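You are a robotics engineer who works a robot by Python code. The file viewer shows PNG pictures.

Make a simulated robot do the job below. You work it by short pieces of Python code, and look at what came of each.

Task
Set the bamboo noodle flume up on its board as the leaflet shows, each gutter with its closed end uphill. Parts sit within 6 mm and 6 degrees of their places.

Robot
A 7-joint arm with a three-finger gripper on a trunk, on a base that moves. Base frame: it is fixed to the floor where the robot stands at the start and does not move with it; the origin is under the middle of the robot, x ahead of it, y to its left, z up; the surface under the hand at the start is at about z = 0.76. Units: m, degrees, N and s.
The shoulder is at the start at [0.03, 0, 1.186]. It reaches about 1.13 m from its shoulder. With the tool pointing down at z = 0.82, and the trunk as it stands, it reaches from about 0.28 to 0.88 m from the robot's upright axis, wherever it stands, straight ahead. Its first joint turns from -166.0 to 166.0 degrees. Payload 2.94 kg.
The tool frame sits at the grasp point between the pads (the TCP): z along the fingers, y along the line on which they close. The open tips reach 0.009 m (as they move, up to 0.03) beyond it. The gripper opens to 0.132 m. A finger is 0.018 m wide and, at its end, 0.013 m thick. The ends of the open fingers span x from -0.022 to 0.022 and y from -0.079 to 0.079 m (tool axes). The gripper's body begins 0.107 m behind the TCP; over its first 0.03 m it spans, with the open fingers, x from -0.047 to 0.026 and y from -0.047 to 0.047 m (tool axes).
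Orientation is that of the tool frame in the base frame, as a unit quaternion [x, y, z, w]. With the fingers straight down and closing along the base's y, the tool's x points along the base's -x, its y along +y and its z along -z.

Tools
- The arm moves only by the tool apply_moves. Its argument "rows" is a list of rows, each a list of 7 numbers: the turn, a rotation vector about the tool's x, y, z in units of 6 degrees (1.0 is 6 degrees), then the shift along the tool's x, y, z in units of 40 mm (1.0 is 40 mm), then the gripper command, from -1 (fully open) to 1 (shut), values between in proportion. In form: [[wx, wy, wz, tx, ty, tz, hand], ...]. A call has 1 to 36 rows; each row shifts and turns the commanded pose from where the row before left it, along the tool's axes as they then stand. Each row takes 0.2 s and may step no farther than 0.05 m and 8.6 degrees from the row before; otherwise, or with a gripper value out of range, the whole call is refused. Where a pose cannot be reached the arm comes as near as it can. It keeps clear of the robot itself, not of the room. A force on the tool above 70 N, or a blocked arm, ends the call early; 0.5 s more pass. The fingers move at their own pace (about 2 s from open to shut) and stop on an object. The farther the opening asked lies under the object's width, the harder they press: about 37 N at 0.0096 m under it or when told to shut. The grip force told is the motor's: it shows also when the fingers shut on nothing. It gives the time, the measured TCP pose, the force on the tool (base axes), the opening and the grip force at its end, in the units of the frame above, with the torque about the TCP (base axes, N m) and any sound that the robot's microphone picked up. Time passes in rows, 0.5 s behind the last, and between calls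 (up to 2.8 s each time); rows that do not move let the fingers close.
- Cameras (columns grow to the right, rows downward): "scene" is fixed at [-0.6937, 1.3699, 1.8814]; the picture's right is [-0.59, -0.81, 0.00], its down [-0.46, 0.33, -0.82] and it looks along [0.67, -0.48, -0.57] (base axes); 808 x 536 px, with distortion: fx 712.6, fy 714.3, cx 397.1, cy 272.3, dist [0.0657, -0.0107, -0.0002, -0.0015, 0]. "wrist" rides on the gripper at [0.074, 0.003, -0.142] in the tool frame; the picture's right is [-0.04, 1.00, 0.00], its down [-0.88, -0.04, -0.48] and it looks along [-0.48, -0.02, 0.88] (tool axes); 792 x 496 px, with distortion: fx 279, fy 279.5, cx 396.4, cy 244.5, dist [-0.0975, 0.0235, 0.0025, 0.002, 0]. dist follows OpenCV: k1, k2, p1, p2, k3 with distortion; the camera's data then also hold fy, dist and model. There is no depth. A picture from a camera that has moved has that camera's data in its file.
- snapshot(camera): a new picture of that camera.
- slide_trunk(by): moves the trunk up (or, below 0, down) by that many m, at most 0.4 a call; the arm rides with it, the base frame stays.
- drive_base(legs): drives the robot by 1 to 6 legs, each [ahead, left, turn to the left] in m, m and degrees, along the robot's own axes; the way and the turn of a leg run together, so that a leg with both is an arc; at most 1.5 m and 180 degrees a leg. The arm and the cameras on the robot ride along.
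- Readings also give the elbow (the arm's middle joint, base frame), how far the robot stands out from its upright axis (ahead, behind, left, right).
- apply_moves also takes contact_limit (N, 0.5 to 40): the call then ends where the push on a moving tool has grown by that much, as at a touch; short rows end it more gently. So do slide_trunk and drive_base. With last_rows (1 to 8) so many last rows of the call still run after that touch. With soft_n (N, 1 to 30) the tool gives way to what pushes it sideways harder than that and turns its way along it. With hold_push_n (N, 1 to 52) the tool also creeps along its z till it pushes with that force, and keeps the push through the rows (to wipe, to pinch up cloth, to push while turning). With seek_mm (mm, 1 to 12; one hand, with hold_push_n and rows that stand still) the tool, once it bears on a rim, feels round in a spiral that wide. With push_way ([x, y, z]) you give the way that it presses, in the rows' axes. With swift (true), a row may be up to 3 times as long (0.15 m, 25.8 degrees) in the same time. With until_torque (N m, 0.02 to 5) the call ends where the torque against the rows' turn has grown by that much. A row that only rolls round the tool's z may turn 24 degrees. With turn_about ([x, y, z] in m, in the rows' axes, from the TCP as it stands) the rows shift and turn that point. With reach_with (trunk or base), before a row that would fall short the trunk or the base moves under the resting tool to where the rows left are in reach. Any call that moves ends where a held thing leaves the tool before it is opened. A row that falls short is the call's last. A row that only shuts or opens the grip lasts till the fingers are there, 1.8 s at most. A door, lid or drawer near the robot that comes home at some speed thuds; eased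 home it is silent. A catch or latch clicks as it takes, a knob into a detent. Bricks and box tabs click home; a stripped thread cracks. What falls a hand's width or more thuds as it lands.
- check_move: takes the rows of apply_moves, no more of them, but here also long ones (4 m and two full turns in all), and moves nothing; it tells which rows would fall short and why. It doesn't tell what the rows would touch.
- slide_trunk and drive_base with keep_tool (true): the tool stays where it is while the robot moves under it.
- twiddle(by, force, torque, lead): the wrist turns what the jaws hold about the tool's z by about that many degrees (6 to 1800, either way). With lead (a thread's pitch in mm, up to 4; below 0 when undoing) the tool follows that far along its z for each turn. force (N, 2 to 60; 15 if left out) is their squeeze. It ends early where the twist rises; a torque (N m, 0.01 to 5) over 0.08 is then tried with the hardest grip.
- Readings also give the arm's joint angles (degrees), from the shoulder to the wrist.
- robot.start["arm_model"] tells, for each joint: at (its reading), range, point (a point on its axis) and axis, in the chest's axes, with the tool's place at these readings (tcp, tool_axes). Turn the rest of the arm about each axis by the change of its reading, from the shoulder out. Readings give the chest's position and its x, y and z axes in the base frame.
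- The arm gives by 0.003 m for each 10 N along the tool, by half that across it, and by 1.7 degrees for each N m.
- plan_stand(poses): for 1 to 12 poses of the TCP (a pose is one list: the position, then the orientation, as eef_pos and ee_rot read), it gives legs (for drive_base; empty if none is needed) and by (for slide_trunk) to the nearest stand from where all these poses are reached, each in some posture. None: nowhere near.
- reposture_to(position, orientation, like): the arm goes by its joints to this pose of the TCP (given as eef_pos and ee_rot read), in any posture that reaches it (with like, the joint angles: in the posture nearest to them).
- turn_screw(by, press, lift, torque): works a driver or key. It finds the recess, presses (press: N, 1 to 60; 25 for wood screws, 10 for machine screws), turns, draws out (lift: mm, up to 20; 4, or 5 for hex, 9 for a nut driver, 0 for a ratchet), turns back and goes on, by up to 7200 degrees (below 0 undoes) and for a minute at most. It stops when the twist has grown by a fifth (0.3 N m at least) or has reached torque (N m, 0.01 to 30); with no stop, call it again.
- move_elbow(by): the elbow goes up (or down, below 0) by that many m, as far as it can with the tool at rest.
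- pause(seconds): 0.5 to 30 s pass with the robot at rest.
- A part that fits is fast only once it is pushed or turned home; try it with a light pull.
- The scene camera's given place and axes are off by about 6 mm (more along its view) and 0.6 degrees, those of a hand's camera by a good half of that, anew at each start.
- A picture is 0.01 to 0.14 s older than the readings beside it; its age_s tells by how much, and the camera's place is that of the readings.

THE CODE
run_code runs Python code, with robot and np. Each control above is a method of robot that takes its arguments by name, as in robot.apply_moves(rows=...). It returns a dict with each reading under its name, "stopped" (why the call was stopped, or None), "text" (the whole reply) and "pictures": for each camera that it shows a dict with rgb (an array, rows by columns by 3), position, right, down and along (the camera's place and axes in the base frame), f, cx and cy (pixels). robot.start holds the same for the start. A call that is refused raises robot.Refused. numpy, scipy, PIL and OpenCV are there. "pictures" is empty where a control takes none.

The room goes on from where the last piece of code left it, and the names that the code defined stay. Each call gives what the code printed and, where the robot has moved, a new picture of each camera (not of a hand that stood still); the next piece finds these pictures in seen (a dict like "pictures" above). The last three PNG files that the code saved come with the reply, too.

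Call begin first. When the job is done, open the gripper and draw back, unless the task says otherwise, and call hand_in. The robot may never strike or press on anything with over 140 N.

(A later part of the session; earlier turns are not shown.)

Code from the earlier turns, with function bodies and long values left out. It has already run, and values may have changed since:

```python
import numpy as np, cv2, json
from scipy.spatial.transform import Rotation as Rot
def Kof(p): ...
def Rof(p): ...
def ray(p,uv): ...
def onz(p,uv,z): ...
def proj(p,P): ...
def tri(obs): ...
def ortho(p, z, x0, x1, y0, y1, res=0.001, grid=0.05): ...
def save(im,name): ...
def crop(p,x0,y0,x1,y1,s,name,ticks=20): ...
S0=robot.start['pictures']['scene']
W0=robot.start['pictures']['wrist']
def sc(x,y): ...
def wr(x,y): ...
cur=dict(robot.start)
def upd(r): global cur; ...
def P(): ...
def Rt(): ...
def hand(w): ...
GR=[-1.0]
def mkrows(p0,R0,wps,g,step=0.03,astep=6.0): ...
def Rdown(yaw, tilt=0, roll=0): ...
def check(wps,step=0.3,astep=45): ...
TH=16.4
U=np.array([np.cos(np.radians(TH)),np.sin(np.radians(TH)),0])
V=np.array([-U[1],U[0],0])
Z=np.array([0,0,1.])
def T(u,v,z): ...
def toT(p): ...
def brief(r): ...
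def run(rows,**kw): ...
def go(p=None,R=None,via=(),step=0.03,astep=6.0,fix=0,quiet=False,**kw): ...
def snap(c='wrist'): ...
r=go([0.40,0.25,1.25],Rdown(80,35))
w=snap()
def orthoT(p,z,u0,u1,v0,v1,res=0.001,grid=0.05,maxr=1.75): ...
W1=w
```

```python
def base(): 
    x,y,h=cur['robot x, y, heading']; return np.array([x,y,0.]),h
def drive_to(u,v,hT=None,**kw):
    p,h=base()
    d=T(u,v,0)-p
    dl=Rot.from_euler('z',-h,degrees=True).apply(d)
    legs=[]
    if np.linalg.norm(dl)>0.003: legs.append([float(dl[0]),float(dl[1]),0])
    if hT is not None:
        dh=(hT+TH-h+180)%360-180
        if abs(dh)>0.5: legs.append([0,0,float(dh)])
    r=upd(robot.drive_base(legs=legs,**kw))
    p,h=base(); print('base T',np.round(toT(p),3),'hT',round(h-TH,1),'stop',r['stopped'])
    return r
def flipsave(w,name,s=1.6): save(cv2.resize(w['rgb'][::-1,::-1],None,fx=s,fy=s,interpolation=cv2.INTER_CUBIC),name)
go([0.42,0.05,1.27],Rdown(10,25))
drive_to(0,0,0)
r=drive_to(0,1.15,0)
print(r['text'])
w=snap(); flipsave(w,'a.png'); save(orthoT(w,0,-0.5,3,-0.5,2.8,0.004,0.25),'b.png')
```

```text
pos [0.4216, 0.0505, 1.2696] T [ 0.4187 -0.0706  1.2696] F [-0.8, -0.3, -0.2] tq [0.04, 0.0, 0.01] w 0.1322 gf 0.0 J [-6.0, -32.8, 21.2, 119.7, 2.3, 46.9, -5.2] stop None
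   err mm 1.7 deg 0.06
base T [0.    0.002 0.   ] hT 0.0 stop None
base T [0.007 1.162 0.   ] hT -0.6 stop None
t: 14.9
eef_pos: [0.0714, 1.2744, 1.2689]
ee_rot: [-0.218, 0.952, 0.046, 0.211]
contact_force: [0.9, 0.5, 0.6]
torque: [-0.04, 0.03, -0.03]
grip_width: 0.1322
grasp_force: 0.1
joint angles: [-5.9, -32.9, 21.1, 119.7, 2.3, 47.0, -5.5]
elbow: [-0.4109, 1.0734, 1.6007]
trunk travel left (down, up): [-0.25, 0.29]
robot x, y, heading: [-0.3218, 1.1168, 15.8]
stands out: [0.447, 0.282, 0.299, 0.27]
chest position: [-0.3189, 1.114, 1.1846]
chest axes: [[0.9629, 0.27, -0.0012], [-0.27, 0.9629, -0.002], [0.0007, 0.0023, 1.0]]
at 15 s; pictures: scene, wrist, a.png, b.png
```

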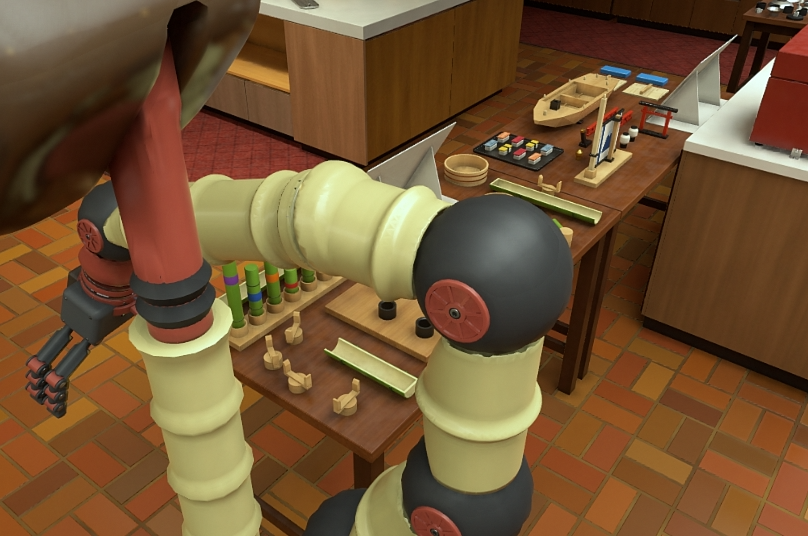

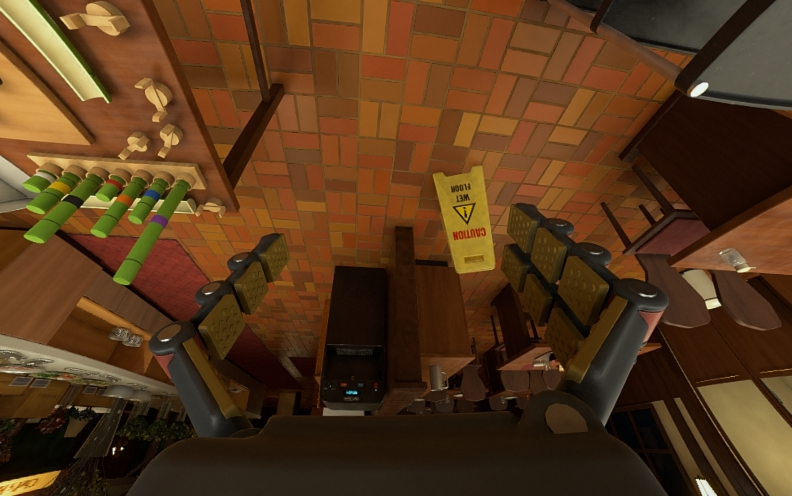

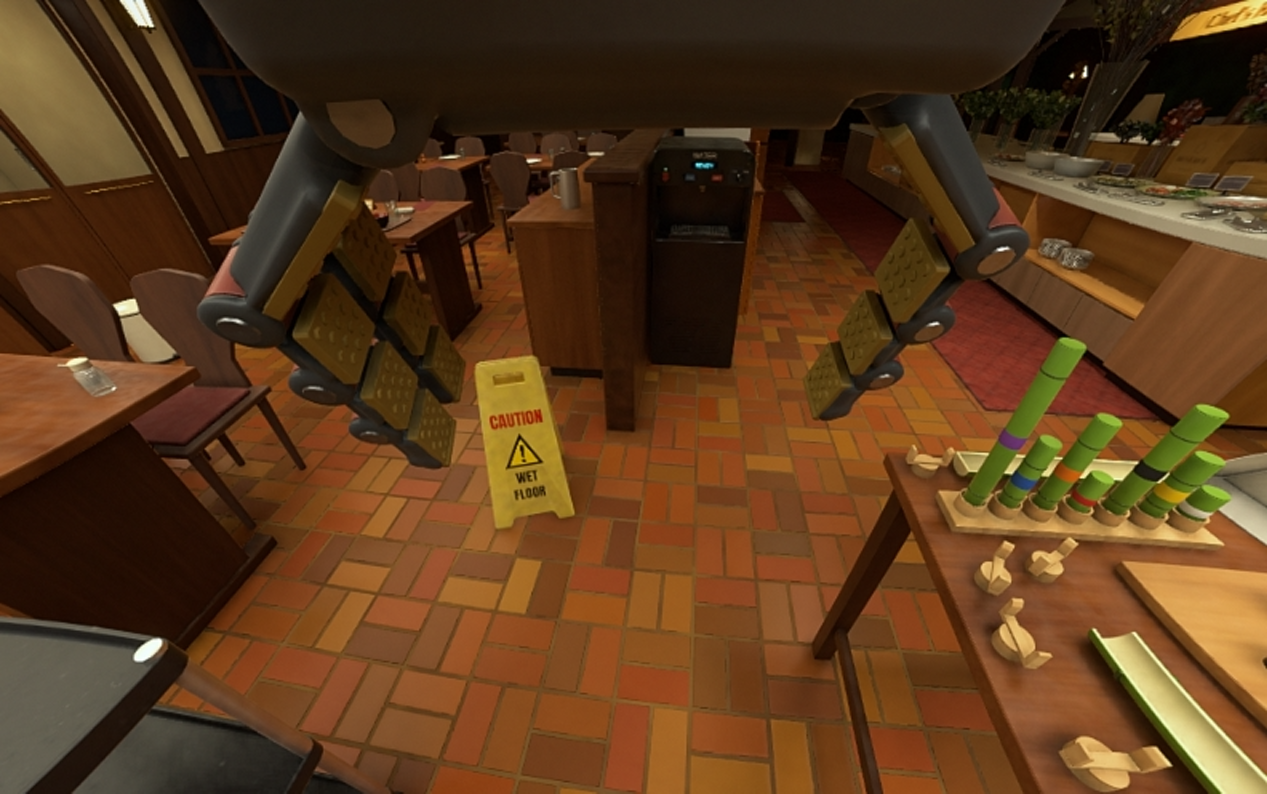

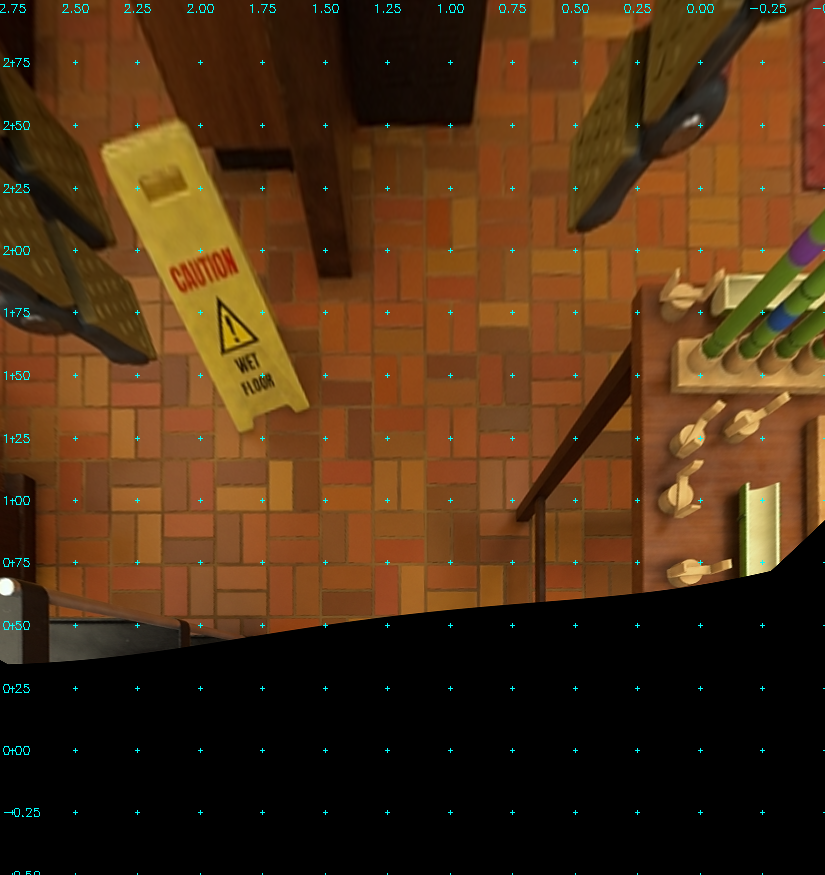

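```python
drive_to(0.3,1.11,0)
drive_to(1.38,1.10)
drive_to(1.55,0.55,-90)
w=snap(); flipsave(w,'a.png'); save(orthoT(w,0,0.3,3,-2,1,0.004,0.25),'b.png')
```

```text
base T [0.298 1.105 0.   ] hT -0.1 stop None
base T [1.383 1.11  0.   ] hT 0.7 stop None
base T [1.547 0.543 0.   ] hT -90.3 stop None
at 33 s; pictures: scene, wrist, a.png, b.png
```

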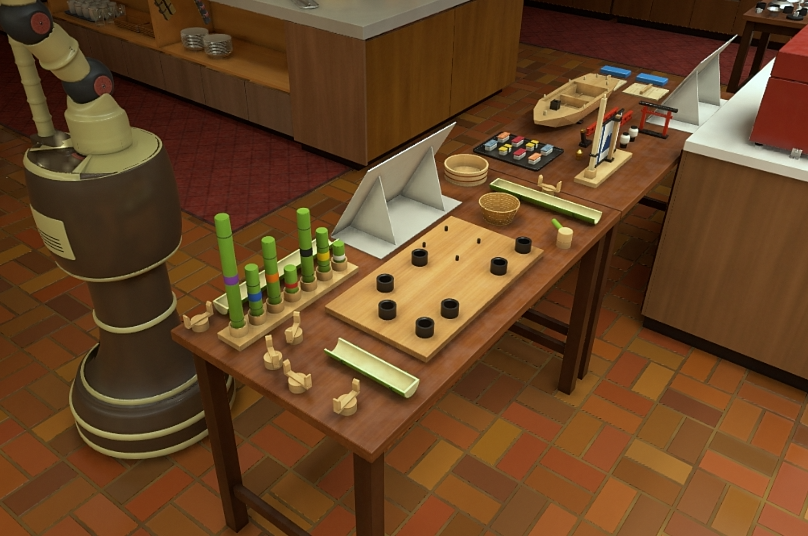

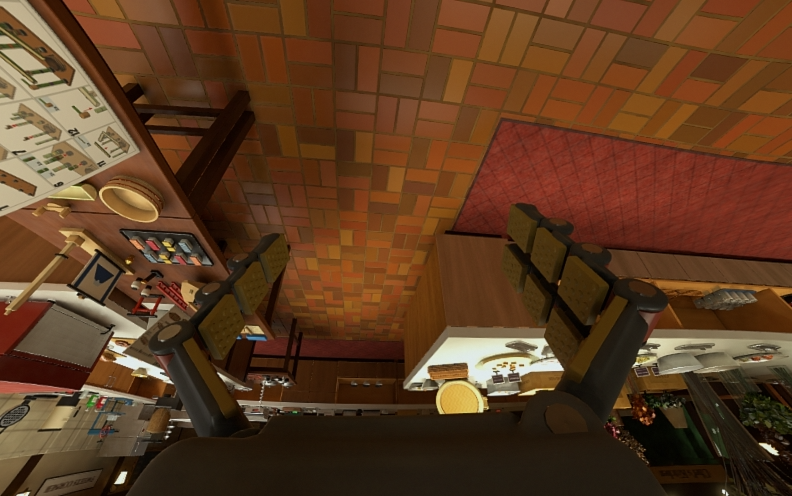

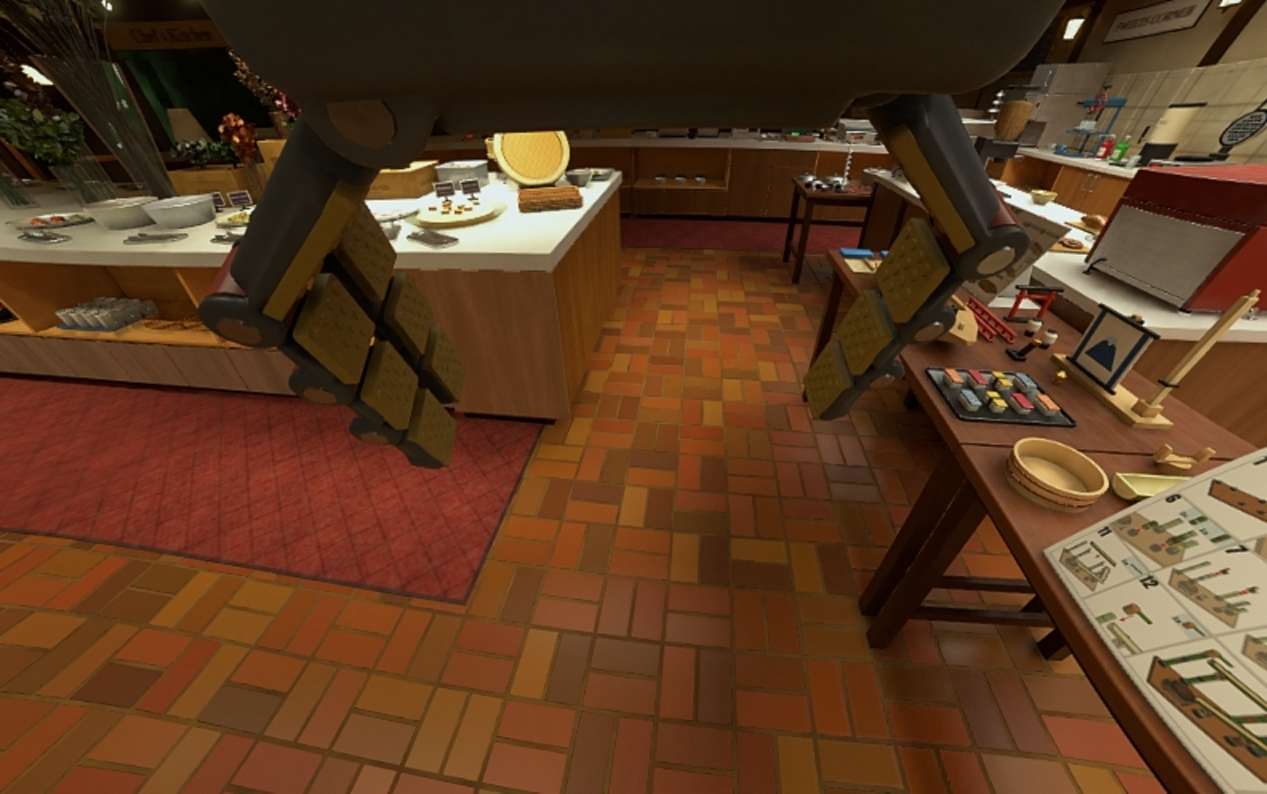

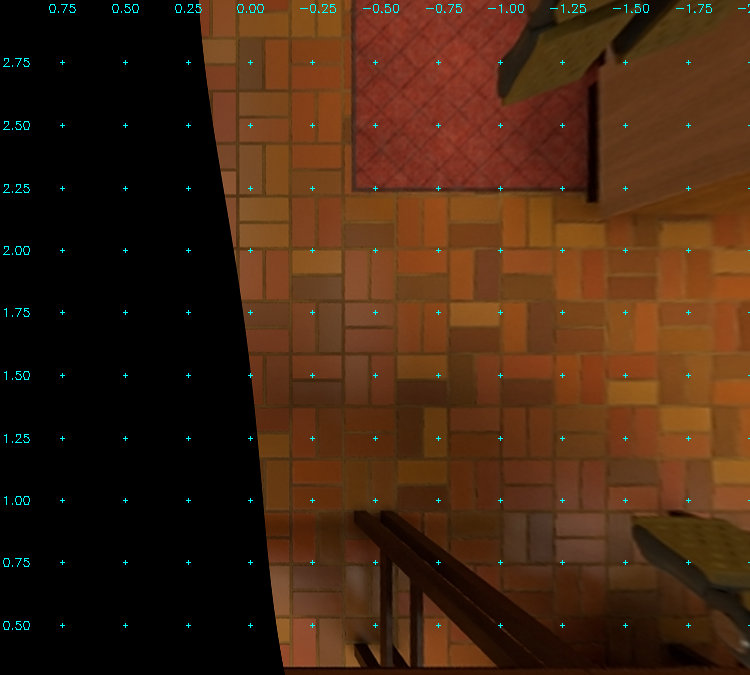

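```python
drive_to(1.75,0.0,-180)
Rt0=Rot.from_quat(robot.start['ee_rot'])
CAMP=Rt0.inv().apply(W0['position']-np.array(robot.start['eef_pos']))
CAMR=Rof(W0)@Rt0.as_matrix()   # rows: right, down, along in tool axes
print(CAMP,CAMR)
def tool_for_cam(cpos,R): return np.array(cpos)-R.apply(CAMP)
LN=0.93*U+0.364*Z; LN/=np.linalg.norm(LN); LUP=np.cross(LN,V); LUP*=np.sign(LUP[2]); LC=T(0.937,-0.015,0.87)
Rl=Rdown(TH+180,41)
print(Rl.apply(CAMR[2]),-LN)
pt=tool_for_cam(LC+0.32*LN,Rl); print(toT(pt))
print(check([(pt+[0,0,0.15],Rl),(pt,Rl)]))
go(pt,Rl,via=[(pt+[0,0,0.15],Rl)])
w=snap(); flipsave(w,'a.png',2); L0=w
```

```text
base T [1.751 0.006 0.   ] hT -180.1 stop None
[ 0.07288307  0.00551693 -0.14146583] [[-4.43019134e-02  9.99001913e-01 -8.66038268e-05]
 [-8.77646321e-01 -3.90536791e-02 -4.77679093e-01]
 [-4.77158091e-01 -2.11419085e-02  8.78591484e-01]]
[-0.90438947 -0.24413773 -0.35003754] [-0.89332586 -0.2629201  -0.36447486]
[ 1.08717275 -0.00948307  0.92768193]
every row is in reach
pos [1.0466, 0.2953, 0.928] T [ 1.0874 -0.0122  0.928 ] F [-0.1, -0.2, 0.5] tq [0.02, 0.01, 0.02] w 0.1322 gf 0.1 J [-2.5, -20.6, 94.3, 64.1, -43.5, 1.6, 44.8] stop None
   err mm 2.8 deg 0.55
at 45 s; pictures: scene, wrist, a.png
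```

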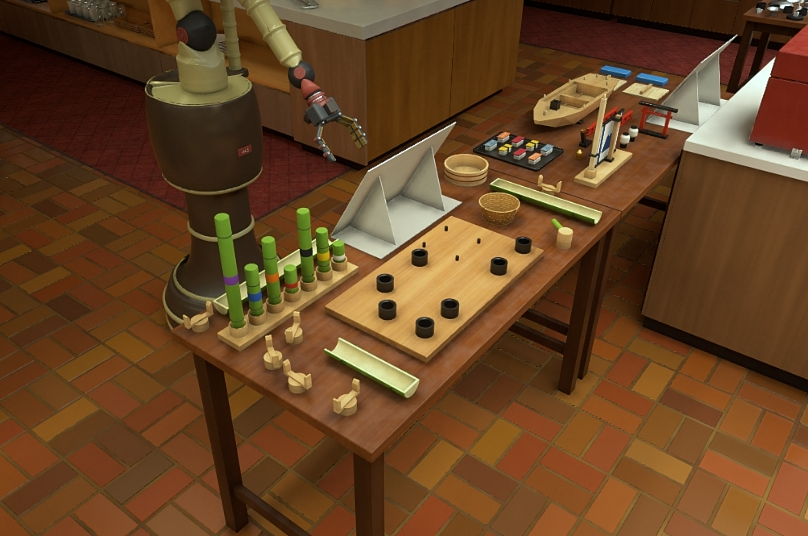

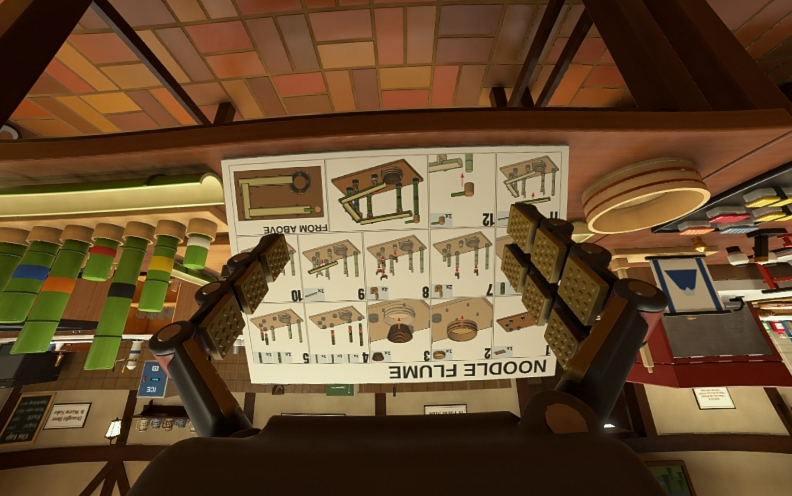

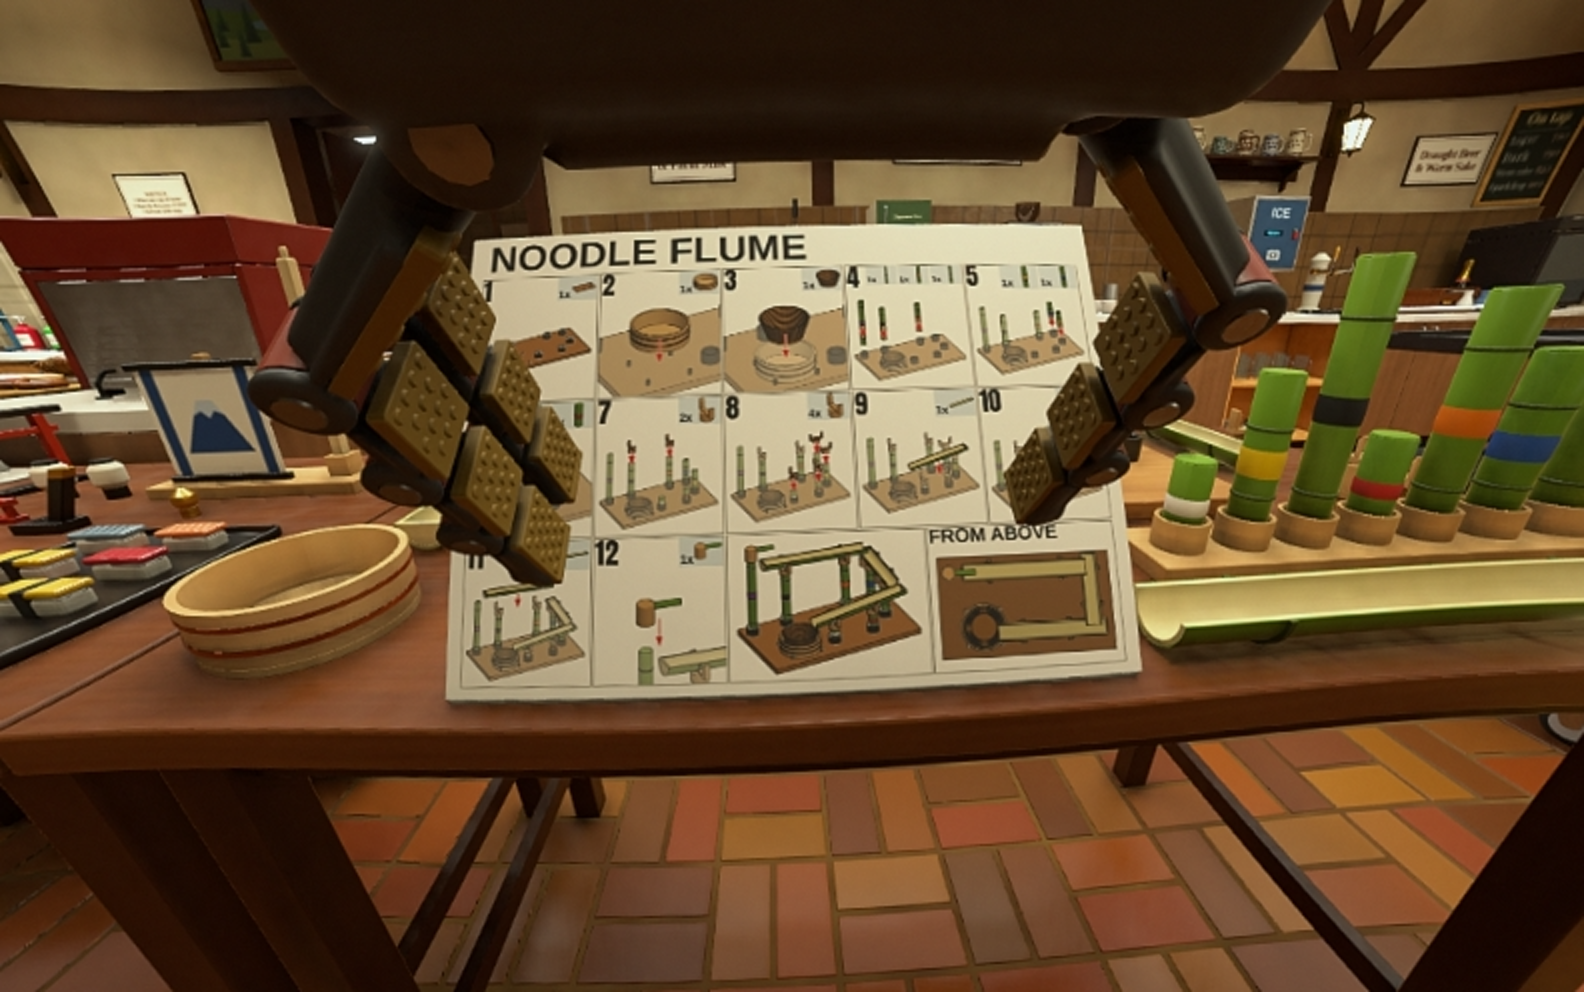

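```python
Rl=Rdown(TH+180,30)
pt=tool_for_cam(LC+0.235*LN+0.03*LUP,Rl); print(toT(pt))
go(pt,Rl)
L1=snap(); flipsave(L1,'a.png',2)
```

```text
[ 1.01104936 -0.00948307  0.89751651]
pos [0.9737, 0.2798, 0.8985] T [ 1.0131 -0.0065  0.8985] F [-0.4, 0.7, 0.0] tq [0.02, -0.01, 0.01] w 0.1322 gf 0.4 J [-1.6, 27.8, 31.7, 88.8, -22.3, 1.4, 23.8] stop None
   err mm 3.7 deg 0.42
at 46 s; pictures: scene, wrist, a.png
```

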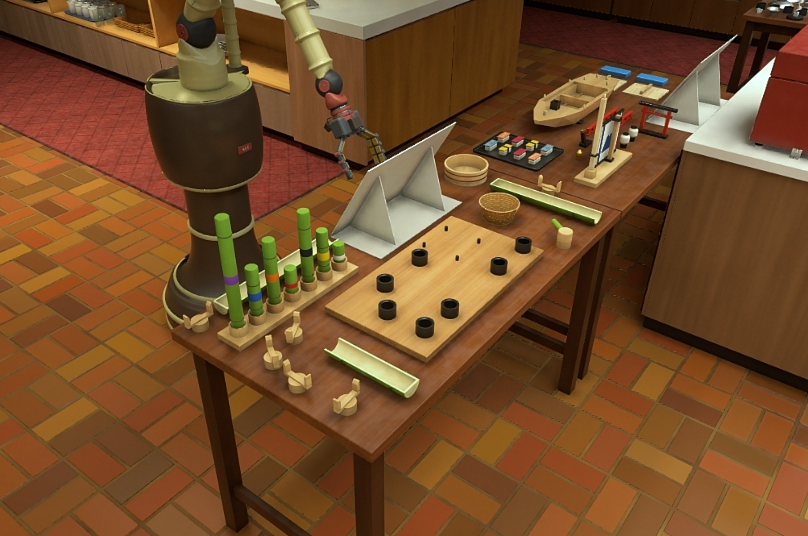

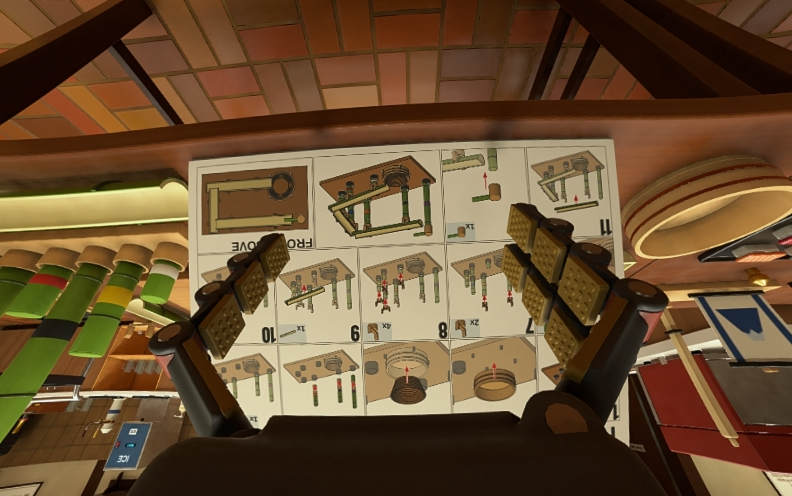

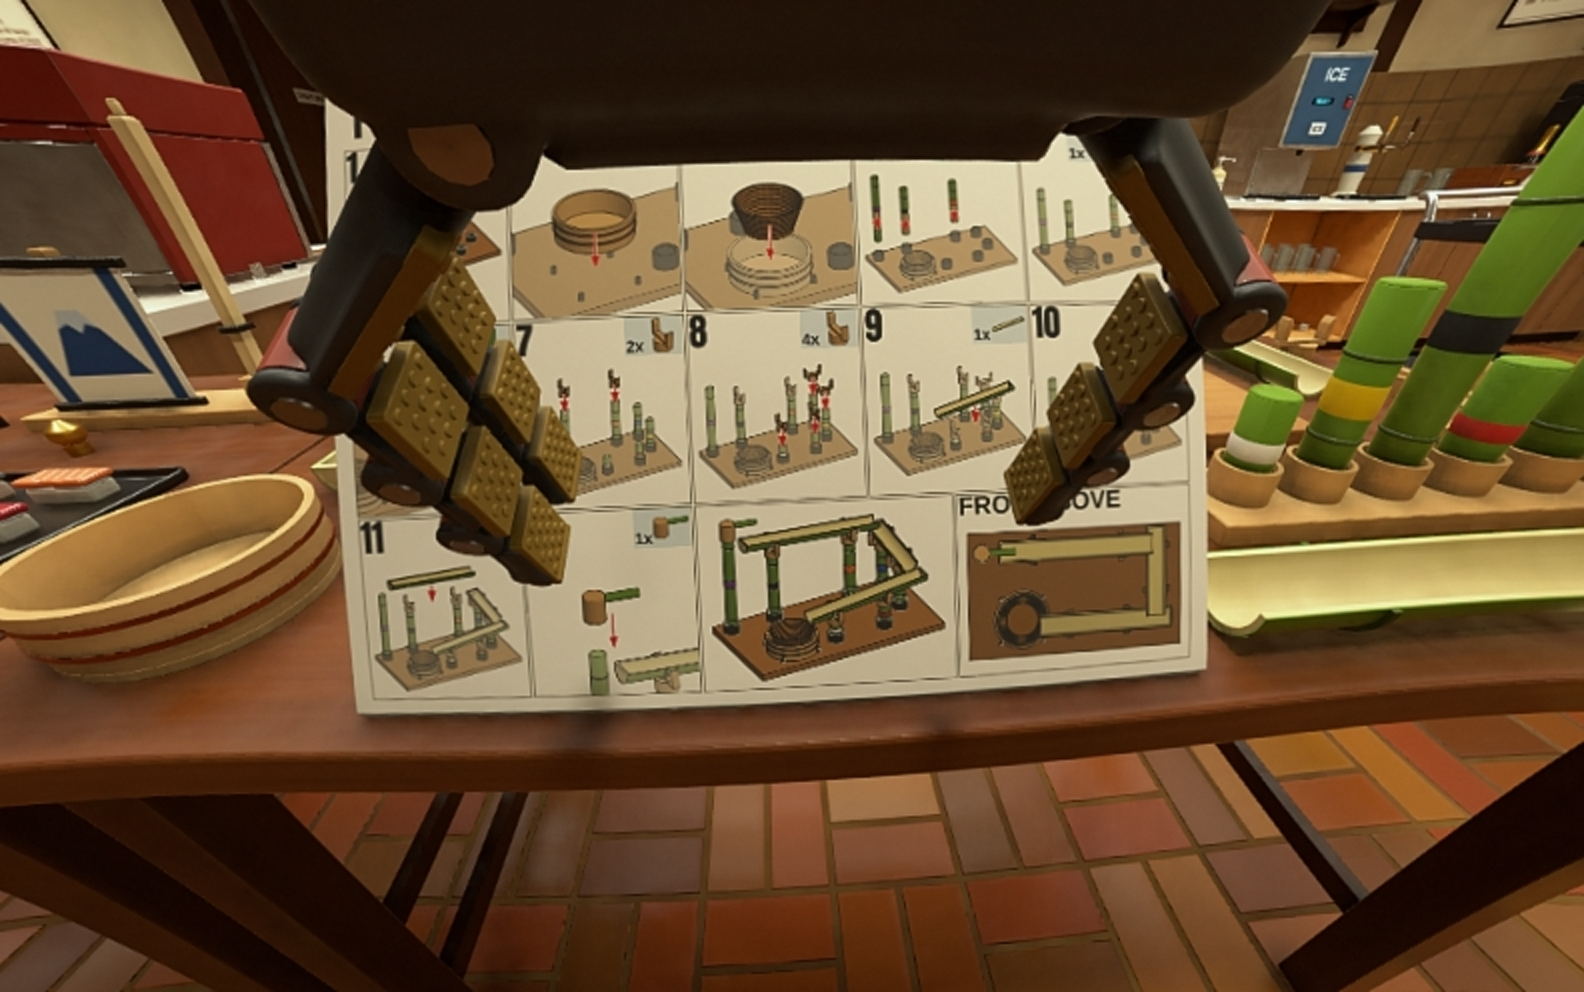

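```python
def fl(x,y,s=2): return (791-((x+0.5)/s-0.5),495-((y+0.5)/s-0.5))
cs={}
for n,obs in [('BL',[(L0,fl(446,700)),(L1,fl(357,713))]),('BR',[(L0,fl(1141,673)),(L1,fl(1207,669))]),
  ('TL',[(L0,fl(474,240)),(S0,sc(917,67))]),('TR',[(L0,fl(1082,225)),(S0,sc(655,212))]),
  ('x',[(L0,fl(724,394)),(L1,fl(686,313))]),('x2',[(L0,fl(851,391)),(L1,fl(860,306))]),('x3',[(L0,fl(727,533)),(L1,fl(697,505))])]:
    X,e=tri(obs); cs[n]=X; print(n,np.round(toT(X),4),e)
```

```text
BL [ 0.9724 -0.2223  0.7637] [array([1. , 0.7]), array([-1.4, -0.7])]
BR [0.9673 0.2135 0.759 ] [array([-0.7,  0.5]), array([ 0.9, -0.6])]
TL [ 0.83   -0.2151  1.0259] [array([-1.4, -2.4]), array([-0. , -1.1])]
TR [0.8251 0.2059 1.029 ] [array([-0.1, -0.1]), array([ 0., -0.])]
x [ 0.8718 -0.0487  0.9246] [array([0.7, 0.6]), array([-1. , -0.8])]
x2 [0.821  0.0425 0.9147] [array([-0.2,  0.1]), array([ 0.2, -0.2])]
x3 [ 0.9176 -0.0478  0.8448] [array([0.3, 0.1]), array([-0.5, -0.1])]
at 46 s; pictures: none, as the robot has not moved
```

```python
LC=(cs['BL']+cs['BR']+cs['TL']+cs['TR'])/4
LX=(cs['BR']-cs['BL']+cs['TR']-cs['TL']);LX/=np.linalg.norm(LX)
LUP=(cs['TL']-cs['BL']+cs['TR']-cs['BR']);LUP-=LX*(LUP@LX);LUP/=np.linalg.norm(LUP)
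LN=np.cross(LX,LUP);print(toT(LC),toT(LN))
def rectL(p,a0,a1,b0,b1,res=0.0002):
    A,B=np.meshgrid(np.arange(a0,a1,res),np.arange(b1,b0,-res))
    uv=proj(p,LC+A.reshape(-1,1)*LX+B.reshape(-1,1)*LUP).astype(np.float32)
    return cv2.remap(p['rgb'],uv[:,0].reshape(A.shape),uv[:,1].reshape(A.shape),cv2.INTER_LANCZOS4)
Rl=Rdown(TH+180,45)
LV={}
for b in (-0.05,0.04,0.125):
    for a in ((-0.13,0,0.13) if b!=0.04 else (0.13,0,-0.13)):
        pt=tool_for_cam(LC+0.195*LN+a*LX+(b-0.0)*LUP,Rl)
        cl=(pt-LC)@LN
        r=go(pt,Rl,quiet=True,fix=1)
        LV[a,b]=snap()
        print(a,b,round(cl,3),round((P()-LC)@LN,3),r['contact_force'])
save(rectL(LV[0.13,-0.05],0.0,0.22,-0.15,-0.03,0.00015),'a.png')
save(rectL(LV[0,-0.05],-0.12,0.10,-0.15,-0.03,0.00015),'b.png')
save(rectL(LV[-0.13,-0.05],-0.22,0.0,-0.15,-0.03,0.00015),'c.png')
```

```text
[ 0.89870155 -0.00450235  0.89439685] [0.881807   0.01102525 0.47148156]
-0.13 -0.05 0.039 0.036 [-0.5, -0.1, 0.8]
0 -0.05 0.039 0.038 [0.0, -0.2, 0.7]
0.13 -0.05 0.039 0.038 [0.4, -0.4, 1.1]
0.13 0.04 0.039 0.037 [0.0, -0.9, -0.3]
0 0.04 0.039 0.038 [-0.2, 0.5, -0.3]
-0.13 0.04 0.039 0.038 [0.2, -0.3, 0.5]
-0.13 0.125 0.039 0.037 [0.3, 0.3, 0.0]
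0 0.125 0.039 0.039 [0.1, -0.2, 0.2]
0.13 0.125 0.039 0.039 [-0.4, 1.1, 0.9]
at 67 s; pictures: scene, wrist, a.png, b.png, c.png
```

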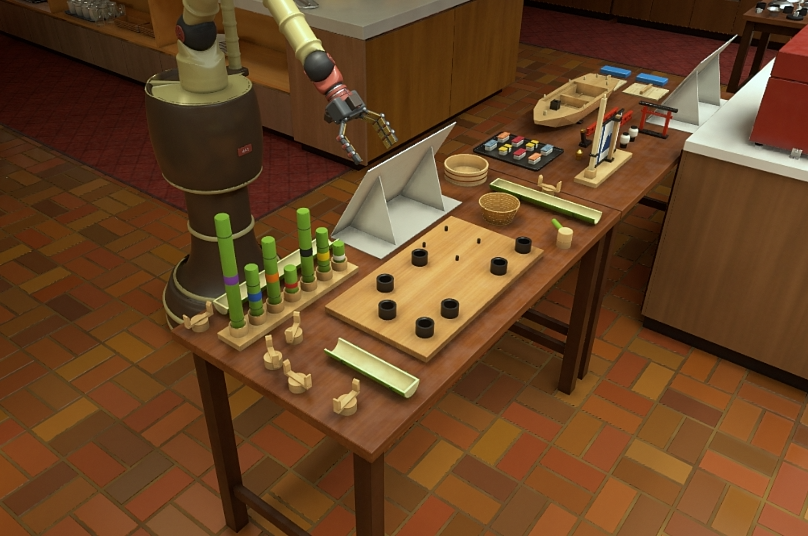

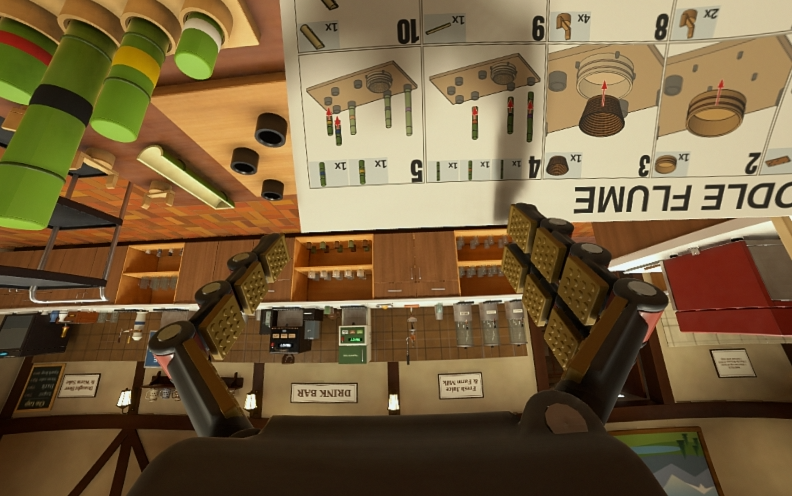

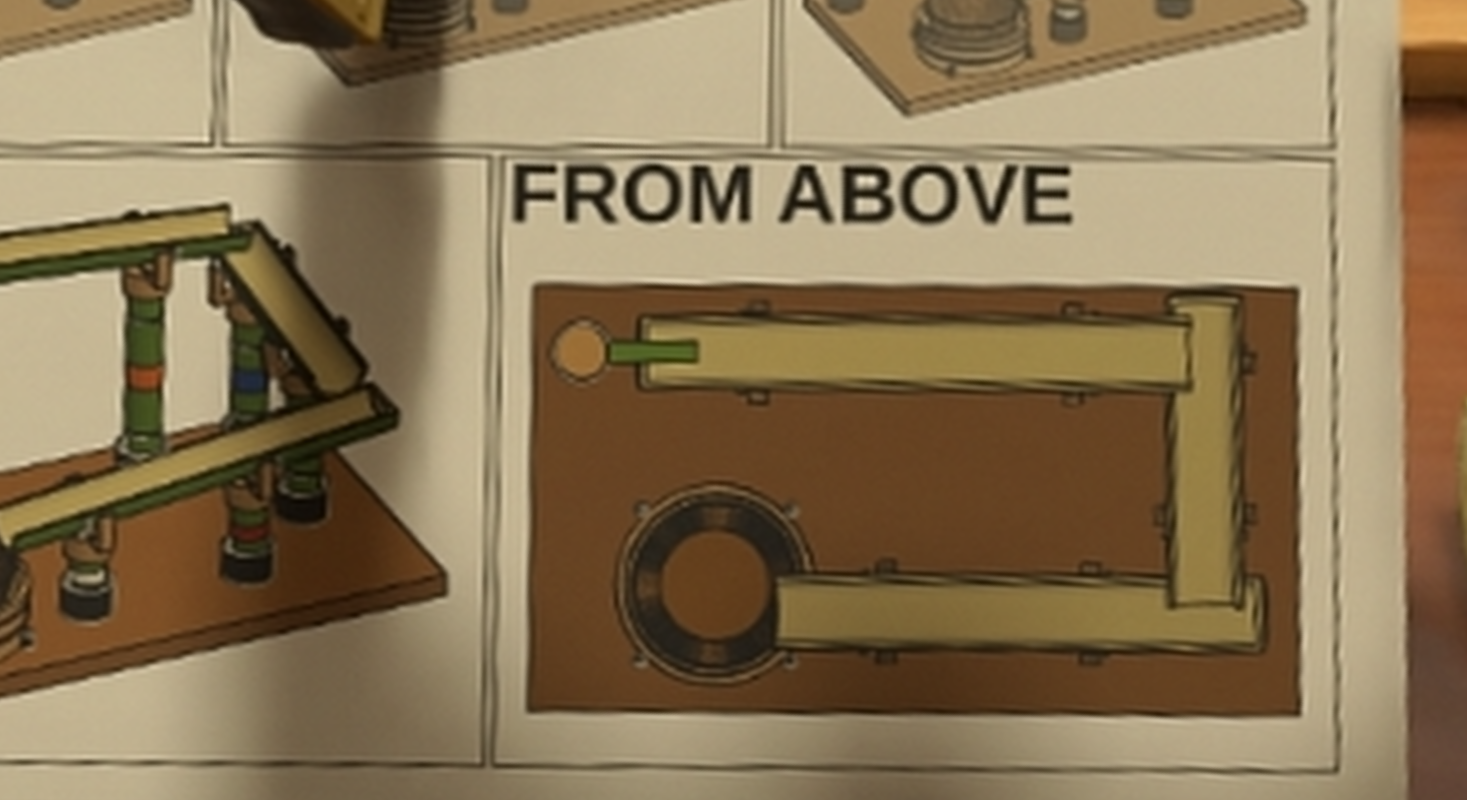

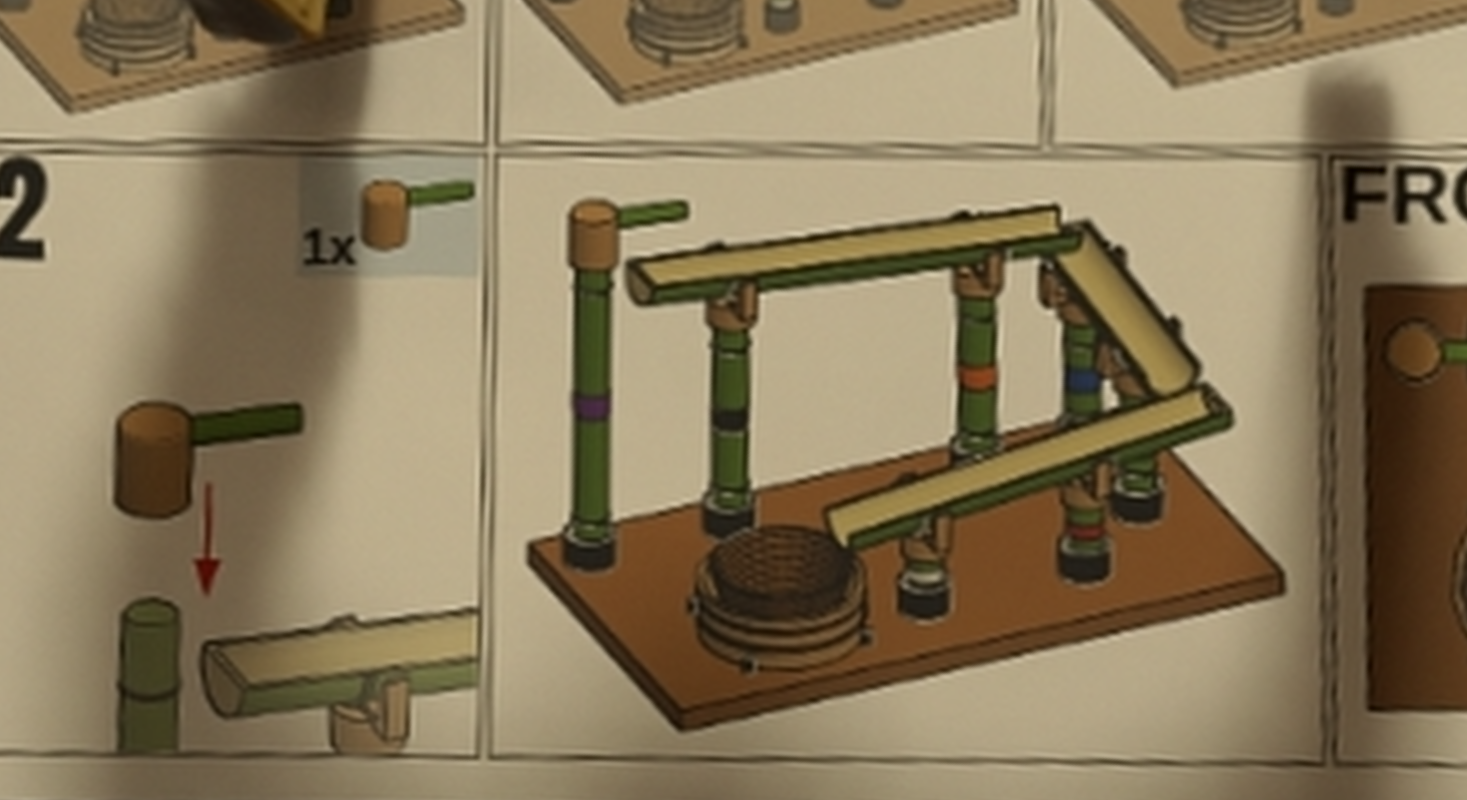

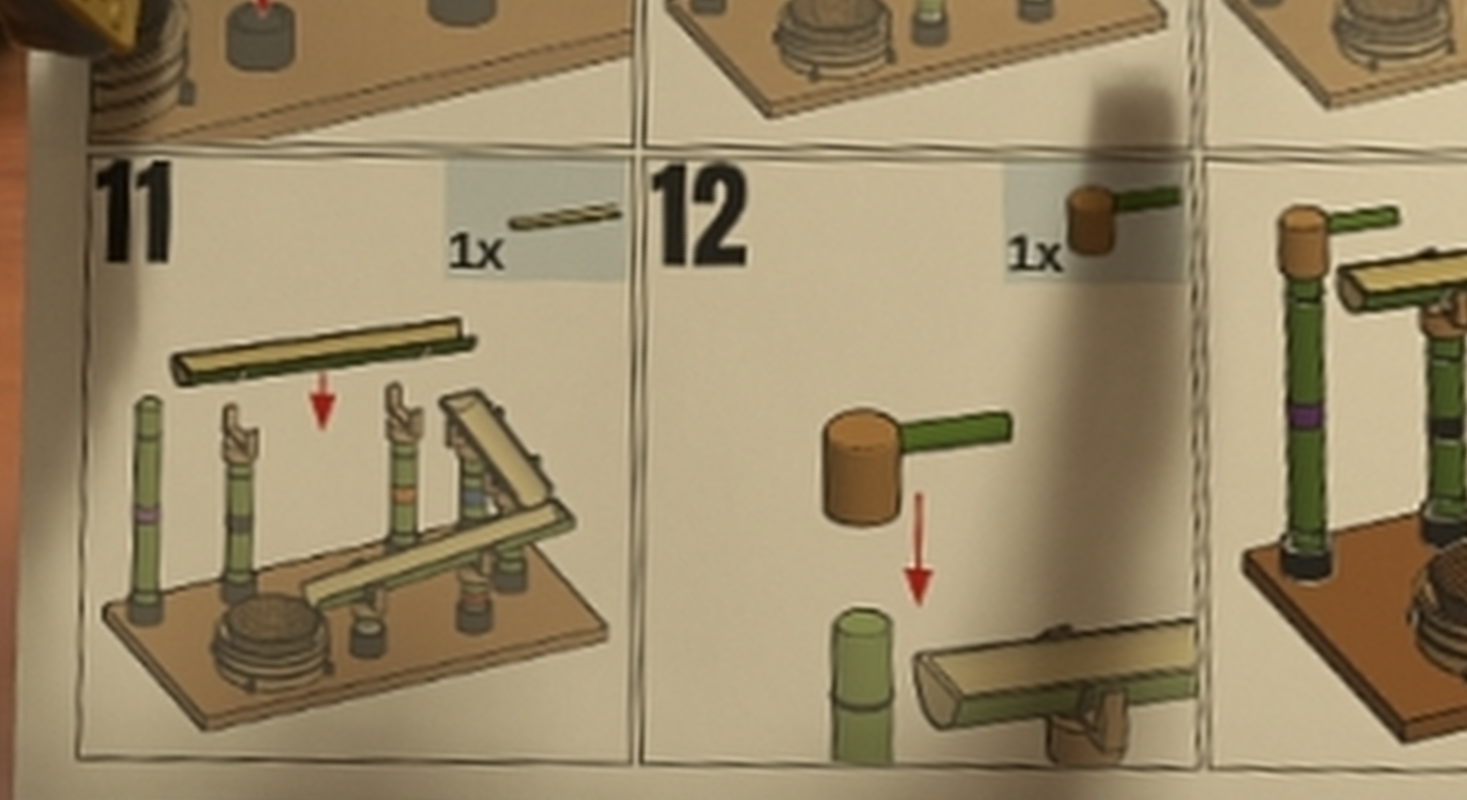

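```python
save(np.vstack([rectL(LV[-0.13,0.125],-0.22,-0.03,0.03,0.135,0.00015),rectL(LV[-0.13,0.04],-0.22,-0.03,-0.06,0.045,0.00015)]),'a.png')
save(np.vstack([rectL(LV[0,0.125],-0.06,0.13,0.03,0.135,0.00015),rectL(LV[0,0.04],-0.06,0.13,-0.06,0.045,0.00015)]),'b.png')
save(np.vstack([rectL(LV[0.13,0.125],0.03,0.22,0.03,0.135,0.00015),rectL(LV[0.13,0.04],0.03,0.22,-0.06,0.045,0.00015)]),'c.png')
```

```text
at 67 s; pictures: a.png, b.png, c.png
```

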